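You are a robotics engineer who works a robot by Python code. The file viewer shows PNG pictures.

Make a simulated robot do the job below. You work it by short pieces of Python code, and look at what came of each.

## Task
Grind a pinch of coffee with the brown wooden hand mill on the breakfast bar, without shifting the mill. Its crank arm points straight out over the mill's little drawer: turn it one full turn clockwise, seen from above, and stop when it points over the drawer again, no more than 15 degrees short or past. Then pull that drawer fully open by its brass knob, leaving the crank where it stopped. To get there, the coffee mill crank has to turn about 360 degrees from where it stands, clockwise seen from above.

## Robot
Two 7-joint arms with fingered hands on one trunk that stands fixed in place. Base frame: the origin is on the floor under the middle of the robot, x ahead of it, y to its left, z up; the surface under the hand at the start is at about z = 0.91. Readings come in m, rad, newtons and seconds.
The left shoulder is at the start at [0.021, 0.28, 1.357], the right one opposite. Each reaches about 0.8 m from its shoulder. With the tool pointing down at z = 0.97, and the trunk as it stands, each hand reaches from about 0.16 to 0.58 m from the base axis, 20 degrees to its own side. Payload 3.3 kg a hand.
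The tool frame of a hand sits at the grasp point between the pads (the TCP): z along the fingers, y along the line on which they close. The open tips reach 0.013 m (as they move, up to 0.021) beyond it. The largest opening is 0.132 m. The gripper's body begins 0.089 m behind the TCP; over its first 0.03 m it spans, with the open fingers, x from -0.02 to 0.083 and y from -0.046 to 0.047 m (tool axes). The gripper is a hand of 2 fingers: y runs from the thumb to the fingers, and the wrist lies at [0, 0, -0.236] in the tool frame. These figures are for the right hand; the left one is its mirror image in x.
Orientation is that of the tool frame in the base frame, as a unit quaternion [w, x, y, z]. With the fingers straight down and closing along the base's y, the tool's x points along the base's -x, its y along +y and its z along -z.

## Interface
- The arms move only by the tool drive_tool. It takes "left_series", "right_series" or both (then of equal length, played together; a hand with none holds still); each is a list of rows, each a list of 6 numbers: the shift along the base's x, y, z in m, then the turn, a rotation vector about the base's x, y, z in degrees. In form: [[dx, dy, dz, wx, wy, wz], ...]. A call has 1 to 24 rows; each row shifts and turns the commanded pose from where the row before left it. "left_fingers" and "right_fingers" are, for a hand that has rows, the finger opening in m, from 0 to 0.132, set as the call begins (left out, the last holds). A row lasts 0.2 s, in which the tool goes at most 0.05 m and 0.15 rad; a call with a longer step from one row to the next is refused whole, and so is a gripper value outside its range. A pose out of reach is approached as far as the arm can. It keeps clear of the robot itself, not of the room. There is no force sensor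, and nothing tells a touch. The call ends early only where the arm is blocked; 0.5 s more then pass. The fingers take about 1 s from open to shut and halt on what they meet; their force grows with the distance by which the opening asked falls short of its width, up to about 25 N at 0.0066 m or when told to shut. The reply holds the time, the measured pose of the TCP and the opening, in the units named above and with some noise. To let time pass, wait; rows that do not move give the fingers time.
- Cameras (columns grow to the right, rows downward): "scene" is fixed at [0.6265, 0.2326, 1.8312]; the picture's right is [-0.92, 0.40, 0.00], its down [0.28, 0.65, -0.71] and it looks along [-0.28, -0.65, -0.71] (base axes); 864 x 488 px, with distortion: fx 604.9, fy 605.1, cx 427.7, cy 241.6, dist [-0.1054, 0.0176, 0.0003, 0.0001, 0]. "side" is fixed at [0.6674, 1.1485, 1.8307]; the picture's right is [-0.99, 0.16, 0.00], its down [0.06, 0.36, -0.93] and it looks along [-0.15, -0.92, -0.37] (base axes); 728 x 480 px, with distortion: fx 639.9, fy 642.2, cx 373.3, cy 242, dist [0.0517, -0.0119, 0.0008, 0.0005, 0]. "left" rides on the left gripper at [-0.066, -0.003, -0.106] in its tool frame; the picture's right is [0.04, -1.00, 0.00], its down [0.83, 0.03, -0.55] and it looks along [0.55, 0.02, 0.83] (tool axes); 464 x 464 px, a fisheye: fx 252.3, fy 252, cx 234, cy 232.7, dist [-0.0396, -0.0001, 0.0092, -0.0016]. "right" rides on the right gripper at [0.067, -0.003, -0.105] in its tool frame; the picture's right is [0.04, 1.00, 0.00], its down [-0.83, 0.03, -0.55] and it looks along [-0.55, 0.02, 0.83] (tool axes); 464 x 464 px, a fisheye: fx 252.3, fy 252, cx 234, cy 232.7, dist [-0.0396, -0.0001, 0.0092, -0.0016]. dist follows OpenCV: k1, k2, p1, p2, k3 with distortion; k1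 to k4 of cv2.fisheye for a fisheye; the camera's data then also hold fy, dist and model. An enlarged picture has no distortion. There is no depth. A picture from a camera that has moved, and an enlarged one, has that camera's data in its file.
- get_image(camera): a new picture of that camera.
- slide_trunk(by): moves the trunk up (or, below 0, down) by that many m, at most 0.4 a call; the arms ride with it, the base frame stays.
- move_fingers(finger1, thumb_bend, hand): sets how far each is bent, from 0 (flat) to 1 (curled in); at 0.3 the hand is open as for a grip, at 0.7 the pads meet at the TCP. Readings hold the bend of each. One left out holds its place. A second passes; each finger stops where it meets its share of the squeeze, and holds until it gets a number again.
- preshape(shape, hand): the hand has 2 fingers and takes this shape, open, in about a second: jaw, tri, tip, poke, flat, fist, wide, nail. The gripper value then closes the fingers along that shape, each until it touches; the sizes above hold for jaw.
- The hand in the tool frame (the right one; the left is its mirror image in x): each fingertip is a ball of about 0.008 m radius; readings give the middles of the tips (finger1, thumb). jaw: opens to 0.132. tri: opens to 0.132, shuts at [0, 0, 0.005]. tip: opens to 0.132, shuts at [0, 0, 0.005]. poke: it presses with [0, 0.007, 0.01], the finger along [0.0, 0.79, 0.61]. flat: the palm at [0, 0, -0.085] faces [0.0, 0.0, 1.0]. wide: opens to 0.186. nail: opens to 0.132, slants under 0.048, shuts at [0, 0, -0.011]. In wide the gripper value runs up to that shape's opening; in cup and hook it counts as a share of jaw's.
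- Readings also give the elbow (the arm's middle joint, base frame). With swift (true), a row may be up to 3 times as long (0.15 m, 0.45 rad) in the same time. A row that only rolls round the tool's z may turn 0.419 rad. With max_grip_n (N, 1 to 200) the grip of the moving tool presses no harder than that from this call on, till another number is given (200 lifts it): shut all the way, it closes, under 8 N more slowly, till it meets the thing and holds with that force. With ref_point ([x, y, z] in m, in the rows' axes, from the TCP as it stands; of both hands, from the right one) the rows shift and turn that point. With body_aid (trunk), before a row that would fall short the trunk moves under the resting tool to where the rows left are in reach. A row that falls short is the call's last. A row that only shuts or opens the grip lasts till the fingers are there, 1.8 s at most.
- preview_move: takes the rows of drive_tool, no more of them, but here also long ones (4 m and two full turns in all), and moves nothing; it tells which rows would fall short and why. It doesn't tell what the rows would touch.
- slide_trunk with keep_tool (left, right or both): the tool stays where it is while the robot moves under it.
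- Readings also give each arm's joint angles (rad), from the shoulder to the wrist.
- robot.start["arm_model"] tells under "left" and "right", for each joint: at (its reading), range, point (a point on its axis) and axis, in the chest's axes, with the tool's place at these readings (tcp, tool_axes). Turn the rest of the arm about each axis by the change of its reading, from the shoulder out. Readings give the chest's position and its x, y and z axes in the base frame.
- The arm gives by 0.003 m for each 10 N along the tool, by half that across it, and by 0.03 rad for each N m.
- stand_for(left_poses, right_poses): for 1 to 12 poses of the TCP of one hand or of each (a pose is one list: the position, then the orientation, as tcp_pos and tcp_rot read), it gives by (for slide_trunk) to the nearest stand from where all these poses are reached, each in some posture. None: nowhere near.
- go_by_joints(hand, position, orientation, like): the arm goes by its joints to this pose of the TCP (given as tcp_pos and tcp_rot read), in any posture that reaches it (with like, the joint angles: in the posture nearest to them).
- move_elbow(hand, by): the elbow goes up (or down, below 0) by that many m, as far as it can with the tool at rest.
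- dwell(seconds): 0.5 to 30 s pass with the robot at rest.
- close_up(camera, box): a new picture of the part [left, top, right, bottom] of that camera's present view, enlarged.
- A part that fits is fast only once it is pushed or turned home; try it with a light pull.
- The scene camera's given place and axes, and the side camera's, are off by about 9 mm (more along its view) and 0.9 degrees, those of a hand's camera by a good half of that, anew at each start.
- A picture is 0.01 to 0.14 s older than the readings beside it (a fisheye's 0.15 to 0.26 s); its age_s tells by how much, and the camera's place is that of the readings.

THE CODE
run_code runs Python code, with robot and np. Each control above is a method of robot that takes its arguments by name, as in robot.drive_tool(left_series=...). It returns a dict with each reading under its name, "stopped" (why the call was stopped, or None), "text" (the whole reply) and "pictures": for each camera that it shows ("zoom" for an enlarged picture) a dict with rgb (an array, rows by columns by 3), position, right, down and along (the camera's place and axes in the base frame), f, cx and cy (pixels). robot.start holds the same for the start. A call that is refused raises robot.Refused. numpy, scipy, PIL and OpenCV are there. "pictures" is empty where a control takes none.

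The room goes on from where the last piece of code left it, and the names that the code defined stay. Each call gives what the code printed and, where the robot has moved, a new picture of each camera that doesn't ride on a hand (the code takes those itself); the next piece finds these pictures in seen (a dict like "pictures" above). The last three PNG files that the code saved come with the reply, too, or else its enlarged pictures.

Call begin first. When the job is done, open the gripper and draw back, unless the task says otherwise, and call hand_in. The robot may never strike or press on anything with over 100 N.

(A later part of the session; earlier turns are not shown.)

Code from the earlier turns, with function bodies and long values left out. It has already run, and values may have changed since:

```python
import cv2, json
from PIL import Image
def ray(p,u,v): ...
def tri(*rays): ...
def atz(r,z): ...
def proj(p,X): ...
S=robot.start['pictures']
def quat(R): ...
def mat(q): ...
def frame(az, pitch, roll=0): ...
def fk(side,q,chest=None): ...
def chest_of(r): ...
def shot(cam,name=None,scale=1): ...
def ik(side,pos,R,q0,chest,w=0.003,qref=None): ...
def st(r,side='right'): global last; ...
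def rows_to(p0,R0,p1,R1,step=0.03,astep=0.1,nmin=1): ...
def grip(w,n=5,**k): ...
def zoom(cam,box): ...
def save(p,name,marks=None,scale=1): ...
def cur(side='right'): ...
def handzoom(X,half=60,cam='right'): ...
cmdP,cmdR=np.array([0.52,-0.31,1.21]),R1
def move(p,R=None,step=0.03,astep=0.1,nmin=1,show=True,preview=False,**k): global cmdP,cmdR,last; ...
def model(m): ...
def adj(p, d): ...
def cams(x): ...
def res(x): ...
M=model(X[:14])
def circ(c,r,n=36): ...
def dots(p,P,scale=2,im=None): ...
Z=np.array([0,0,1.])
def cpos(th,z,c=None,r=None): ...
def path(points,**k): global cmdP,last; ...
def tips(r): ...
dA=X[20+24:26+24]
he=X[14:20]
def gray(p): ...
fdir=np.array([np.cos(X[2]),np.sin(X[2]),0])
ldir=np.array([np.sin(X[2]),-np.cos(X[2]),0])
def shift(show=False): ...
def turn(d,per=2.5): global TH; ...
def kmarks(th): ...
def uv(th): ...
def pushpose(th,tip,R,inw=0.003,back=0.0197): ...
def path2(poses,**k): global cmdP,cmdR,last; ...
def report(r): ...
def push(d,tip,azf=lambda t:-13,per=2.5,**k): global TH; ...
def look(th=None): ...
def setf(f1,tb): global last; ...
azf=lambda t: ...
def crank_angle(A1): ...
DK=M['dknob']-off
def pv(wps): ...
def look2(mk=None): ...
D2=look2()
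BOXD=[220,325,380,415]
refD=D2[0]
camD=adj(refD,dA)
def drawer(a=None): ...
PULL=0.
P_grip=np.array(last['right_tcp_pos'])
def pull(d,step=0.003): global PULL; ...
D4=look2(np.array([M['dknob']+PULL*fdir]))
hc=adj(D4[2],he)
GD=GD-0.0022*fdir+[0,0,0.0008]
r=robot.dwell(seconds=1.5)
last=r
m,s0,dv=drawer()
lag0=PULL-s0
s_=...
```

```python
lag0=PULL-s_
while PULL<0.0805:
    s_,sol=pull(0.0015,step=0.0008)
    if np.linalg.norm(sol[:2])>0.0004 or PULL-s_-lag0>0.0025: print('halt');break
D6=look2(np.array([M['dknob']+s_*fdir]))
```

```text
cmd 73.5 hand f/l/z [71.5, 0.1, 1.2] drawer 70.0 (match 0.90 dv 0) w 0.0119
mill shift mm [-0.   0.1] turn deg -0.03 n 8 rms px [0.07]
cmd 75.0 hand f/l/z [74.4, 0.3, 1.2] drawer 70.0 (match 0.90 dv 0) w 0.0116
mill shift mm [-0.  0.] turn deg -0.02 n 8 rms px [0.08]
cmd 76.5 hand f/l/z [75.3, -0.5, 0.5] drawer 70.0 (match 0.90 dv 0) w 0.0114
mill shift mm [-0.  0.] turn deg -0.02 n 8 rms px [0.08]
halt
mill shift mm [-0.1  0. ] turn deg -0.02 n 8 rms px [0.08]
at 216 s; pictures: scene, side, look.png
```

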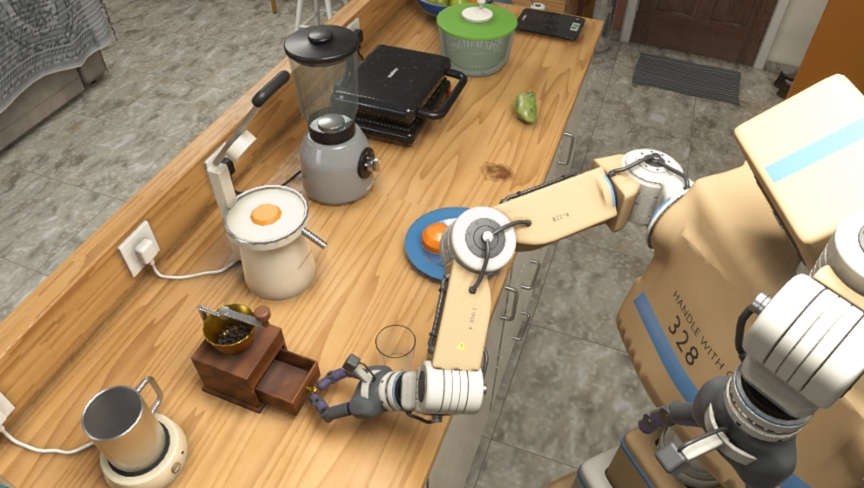

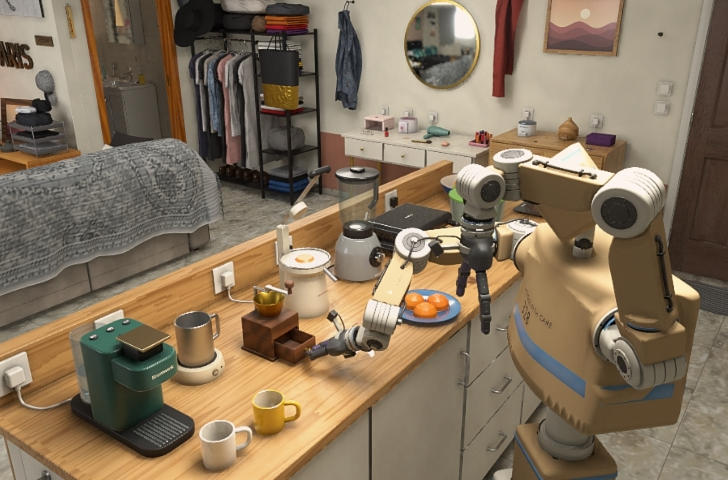

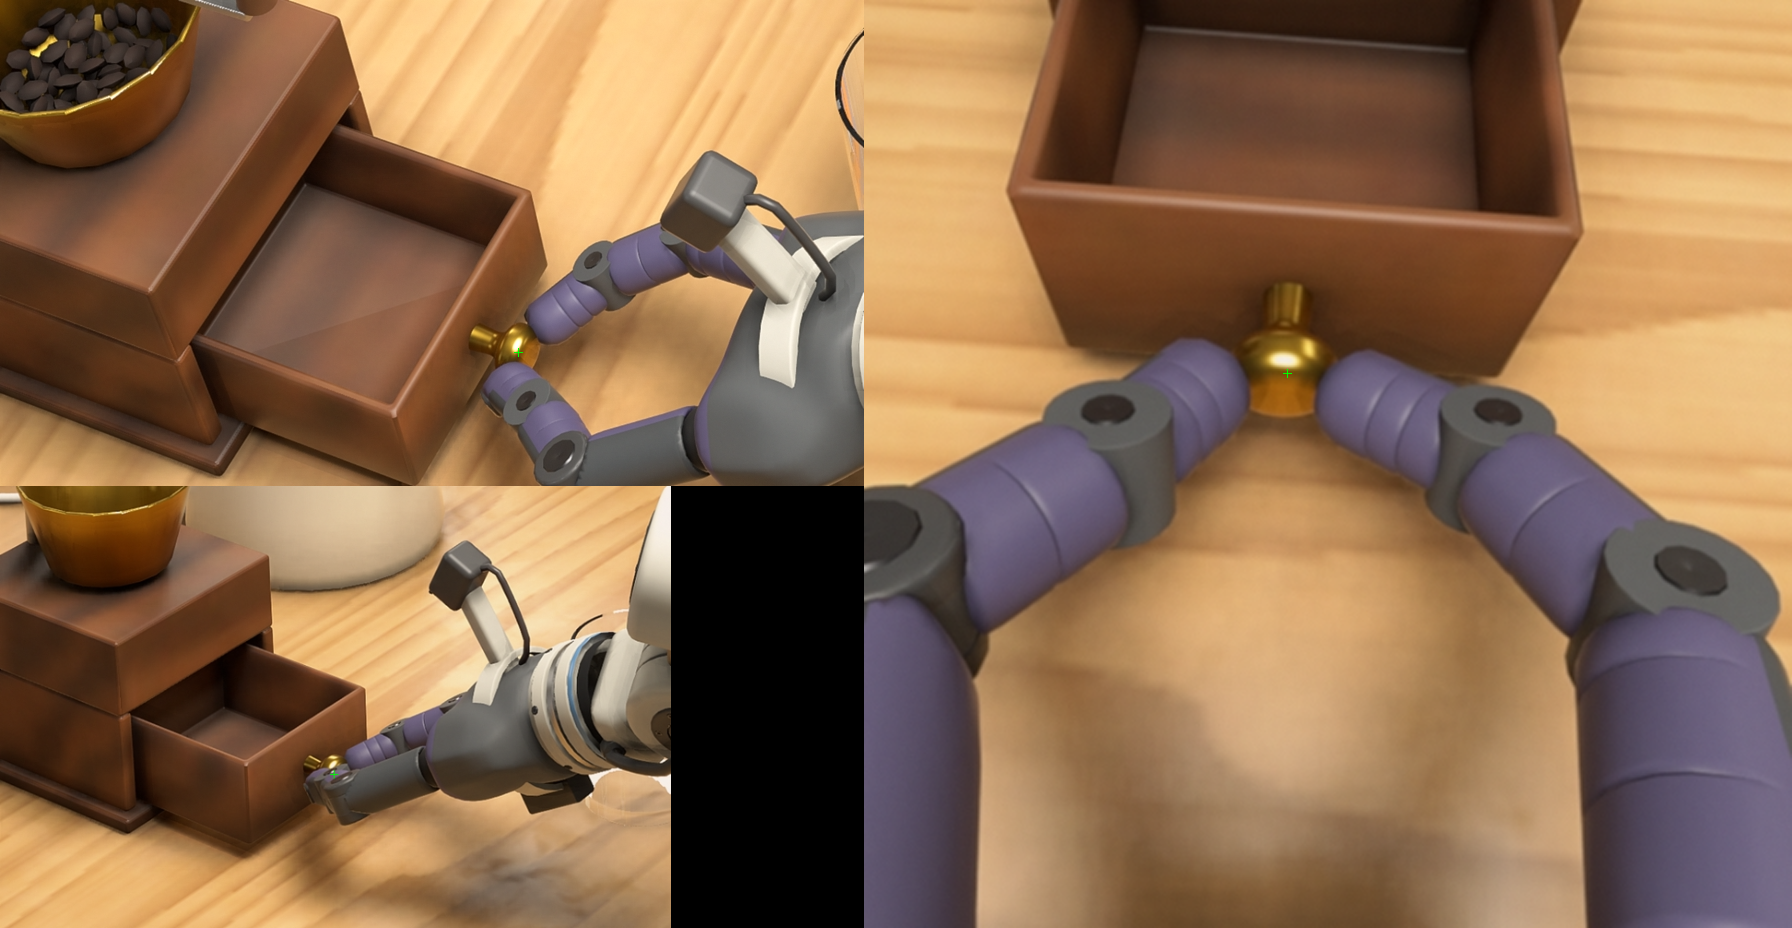

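```python
r=grip(0.04,n=5,max_grip_n=20);last=r;print(r['right_gripper_width'],drawer())
move(cmdP+0.015*fdir+[0,0,0.02],step=0.008,show=False)
tgt=cmdP+[0,0,0.09]
move(tgt,step=0.015)
Wout=np.array([0.52,-0.30,1.2]);Rout=frame(-25,30,180)
if pv([(Wout,Rout)]):
    move(Wout,Rout,step=0.02,astep=0.06)
r=grip(0.132,n=6);r=st(robot.dwell(seconds=3))
print('drawer',drawer());shift()
A2=zoom('scene',[170,280,320,430]);crank_angle(A2)
B2=zoom('side',[220,270,320,370])
Image.fromarray(np.hstack([save(A2,None)[:479],save(B2,None)[:479]])).save('final.png')
now=robot.get_image(camera='scene')['pictures']['scene']
d=np.abs(cv2.GaussianBlur(gray(now),(5,5),0)-cv2.GaussianBlur(gray(S['scene']),(5,5),0))
Image.fromarray(np.clip(d*4,0,255).astype(np.uint8)).save('diff.png')
```

```text
0.0398 (0.8993129730224609, np.float64(0.06999999999999987), 0)
t 221.0 stopped None pos [0.5627, -0.3088, 1.058] z [ 0.633 -0.589 -0.502] x [ 0.37  -0.34   0.865] w 0.0398 bend [0.58, 0.58] 
 q [2.051, -0.017, -2.412, 1.56, -1.412, -0.339, -0.862] elbow [0.2908, -0.2548, 1.3438] chest [0.0073, 0.0001, 1.2346]
every row is in reach
right fingertips at the last pose, as now bent (base frame): [[0.51, -0.327, 1.197], [0.534, -0.276, 1.196]]
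t 223.1 stopped None pos [0.5186, -0.3012, 1.1986] z [ 0.785 -0.368 -0.498] x [ 0.451 -0.211  0.867] w 0.0398 bend [0.58, 0.58] 
 q [2.559, 0.264, -2.306, 2.065, -1.293, -0.29, -1.1] elbow [0.2027, -0.3367, 1.4636] chest [0.0053, 0.0, 1.2378]
t 228.2 stopped None pos [0.5174, -0.3004, 1.1985] z [ 0.785 -0.369 -0.498] x [ 0.451 -0.213  0.867] w 0.1305 bend [0.3, 0.3] 
 q [2.557, 0.264, -2.307, 2.065, -1.293, -0.291, -1.096] elbow [0.2027, -0.3367, 1.4636] chest [0.0056, 0.0001, 1.2378]
drawer (0.8869635462760925, np.float64(0.06999999999999987), 0)
mill shift mm [-0.  0.] turn deg -0.02 n 8 rms px [0.07]
knob moved px [ 2 -3] match 0.956 degrees past start -1.4
at 228 s; pictures: scene, side, final.png, diff.png
```

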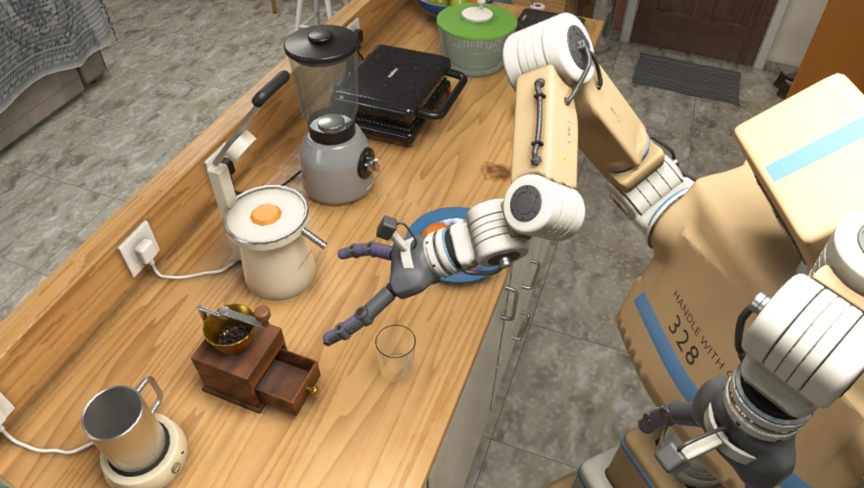

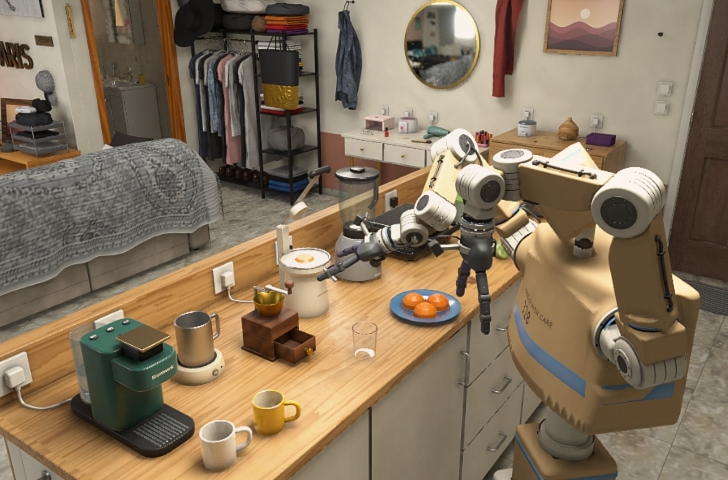

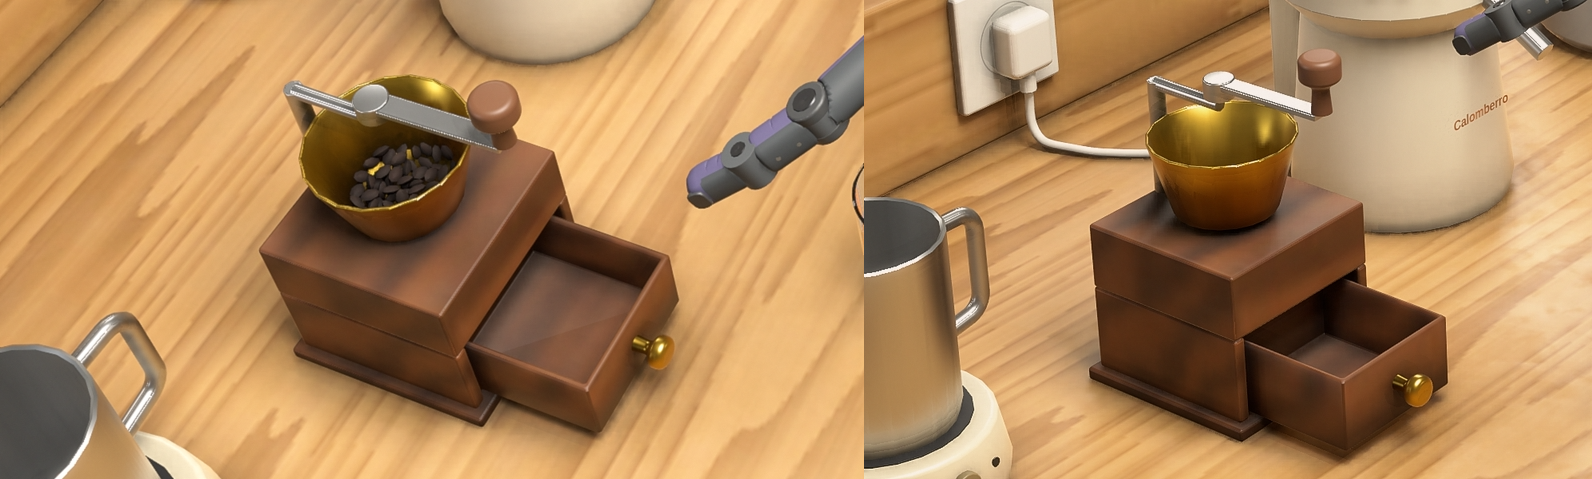

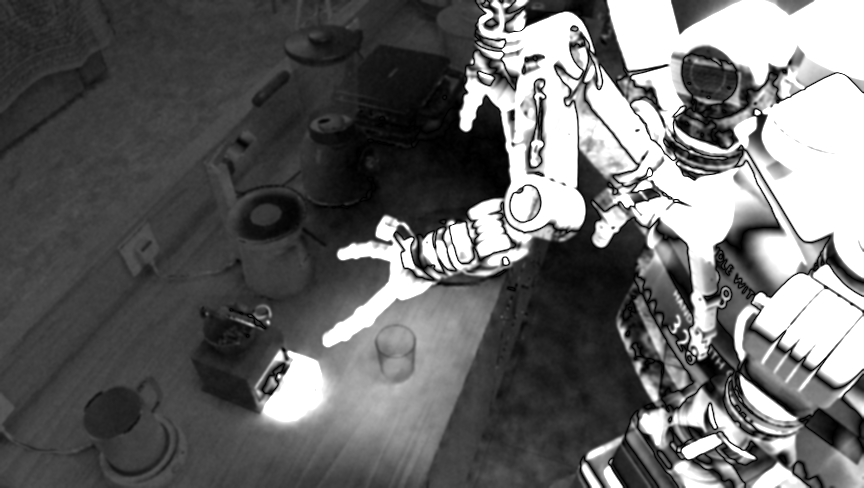

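Request:
hand_in()

```text
Handed in.
```

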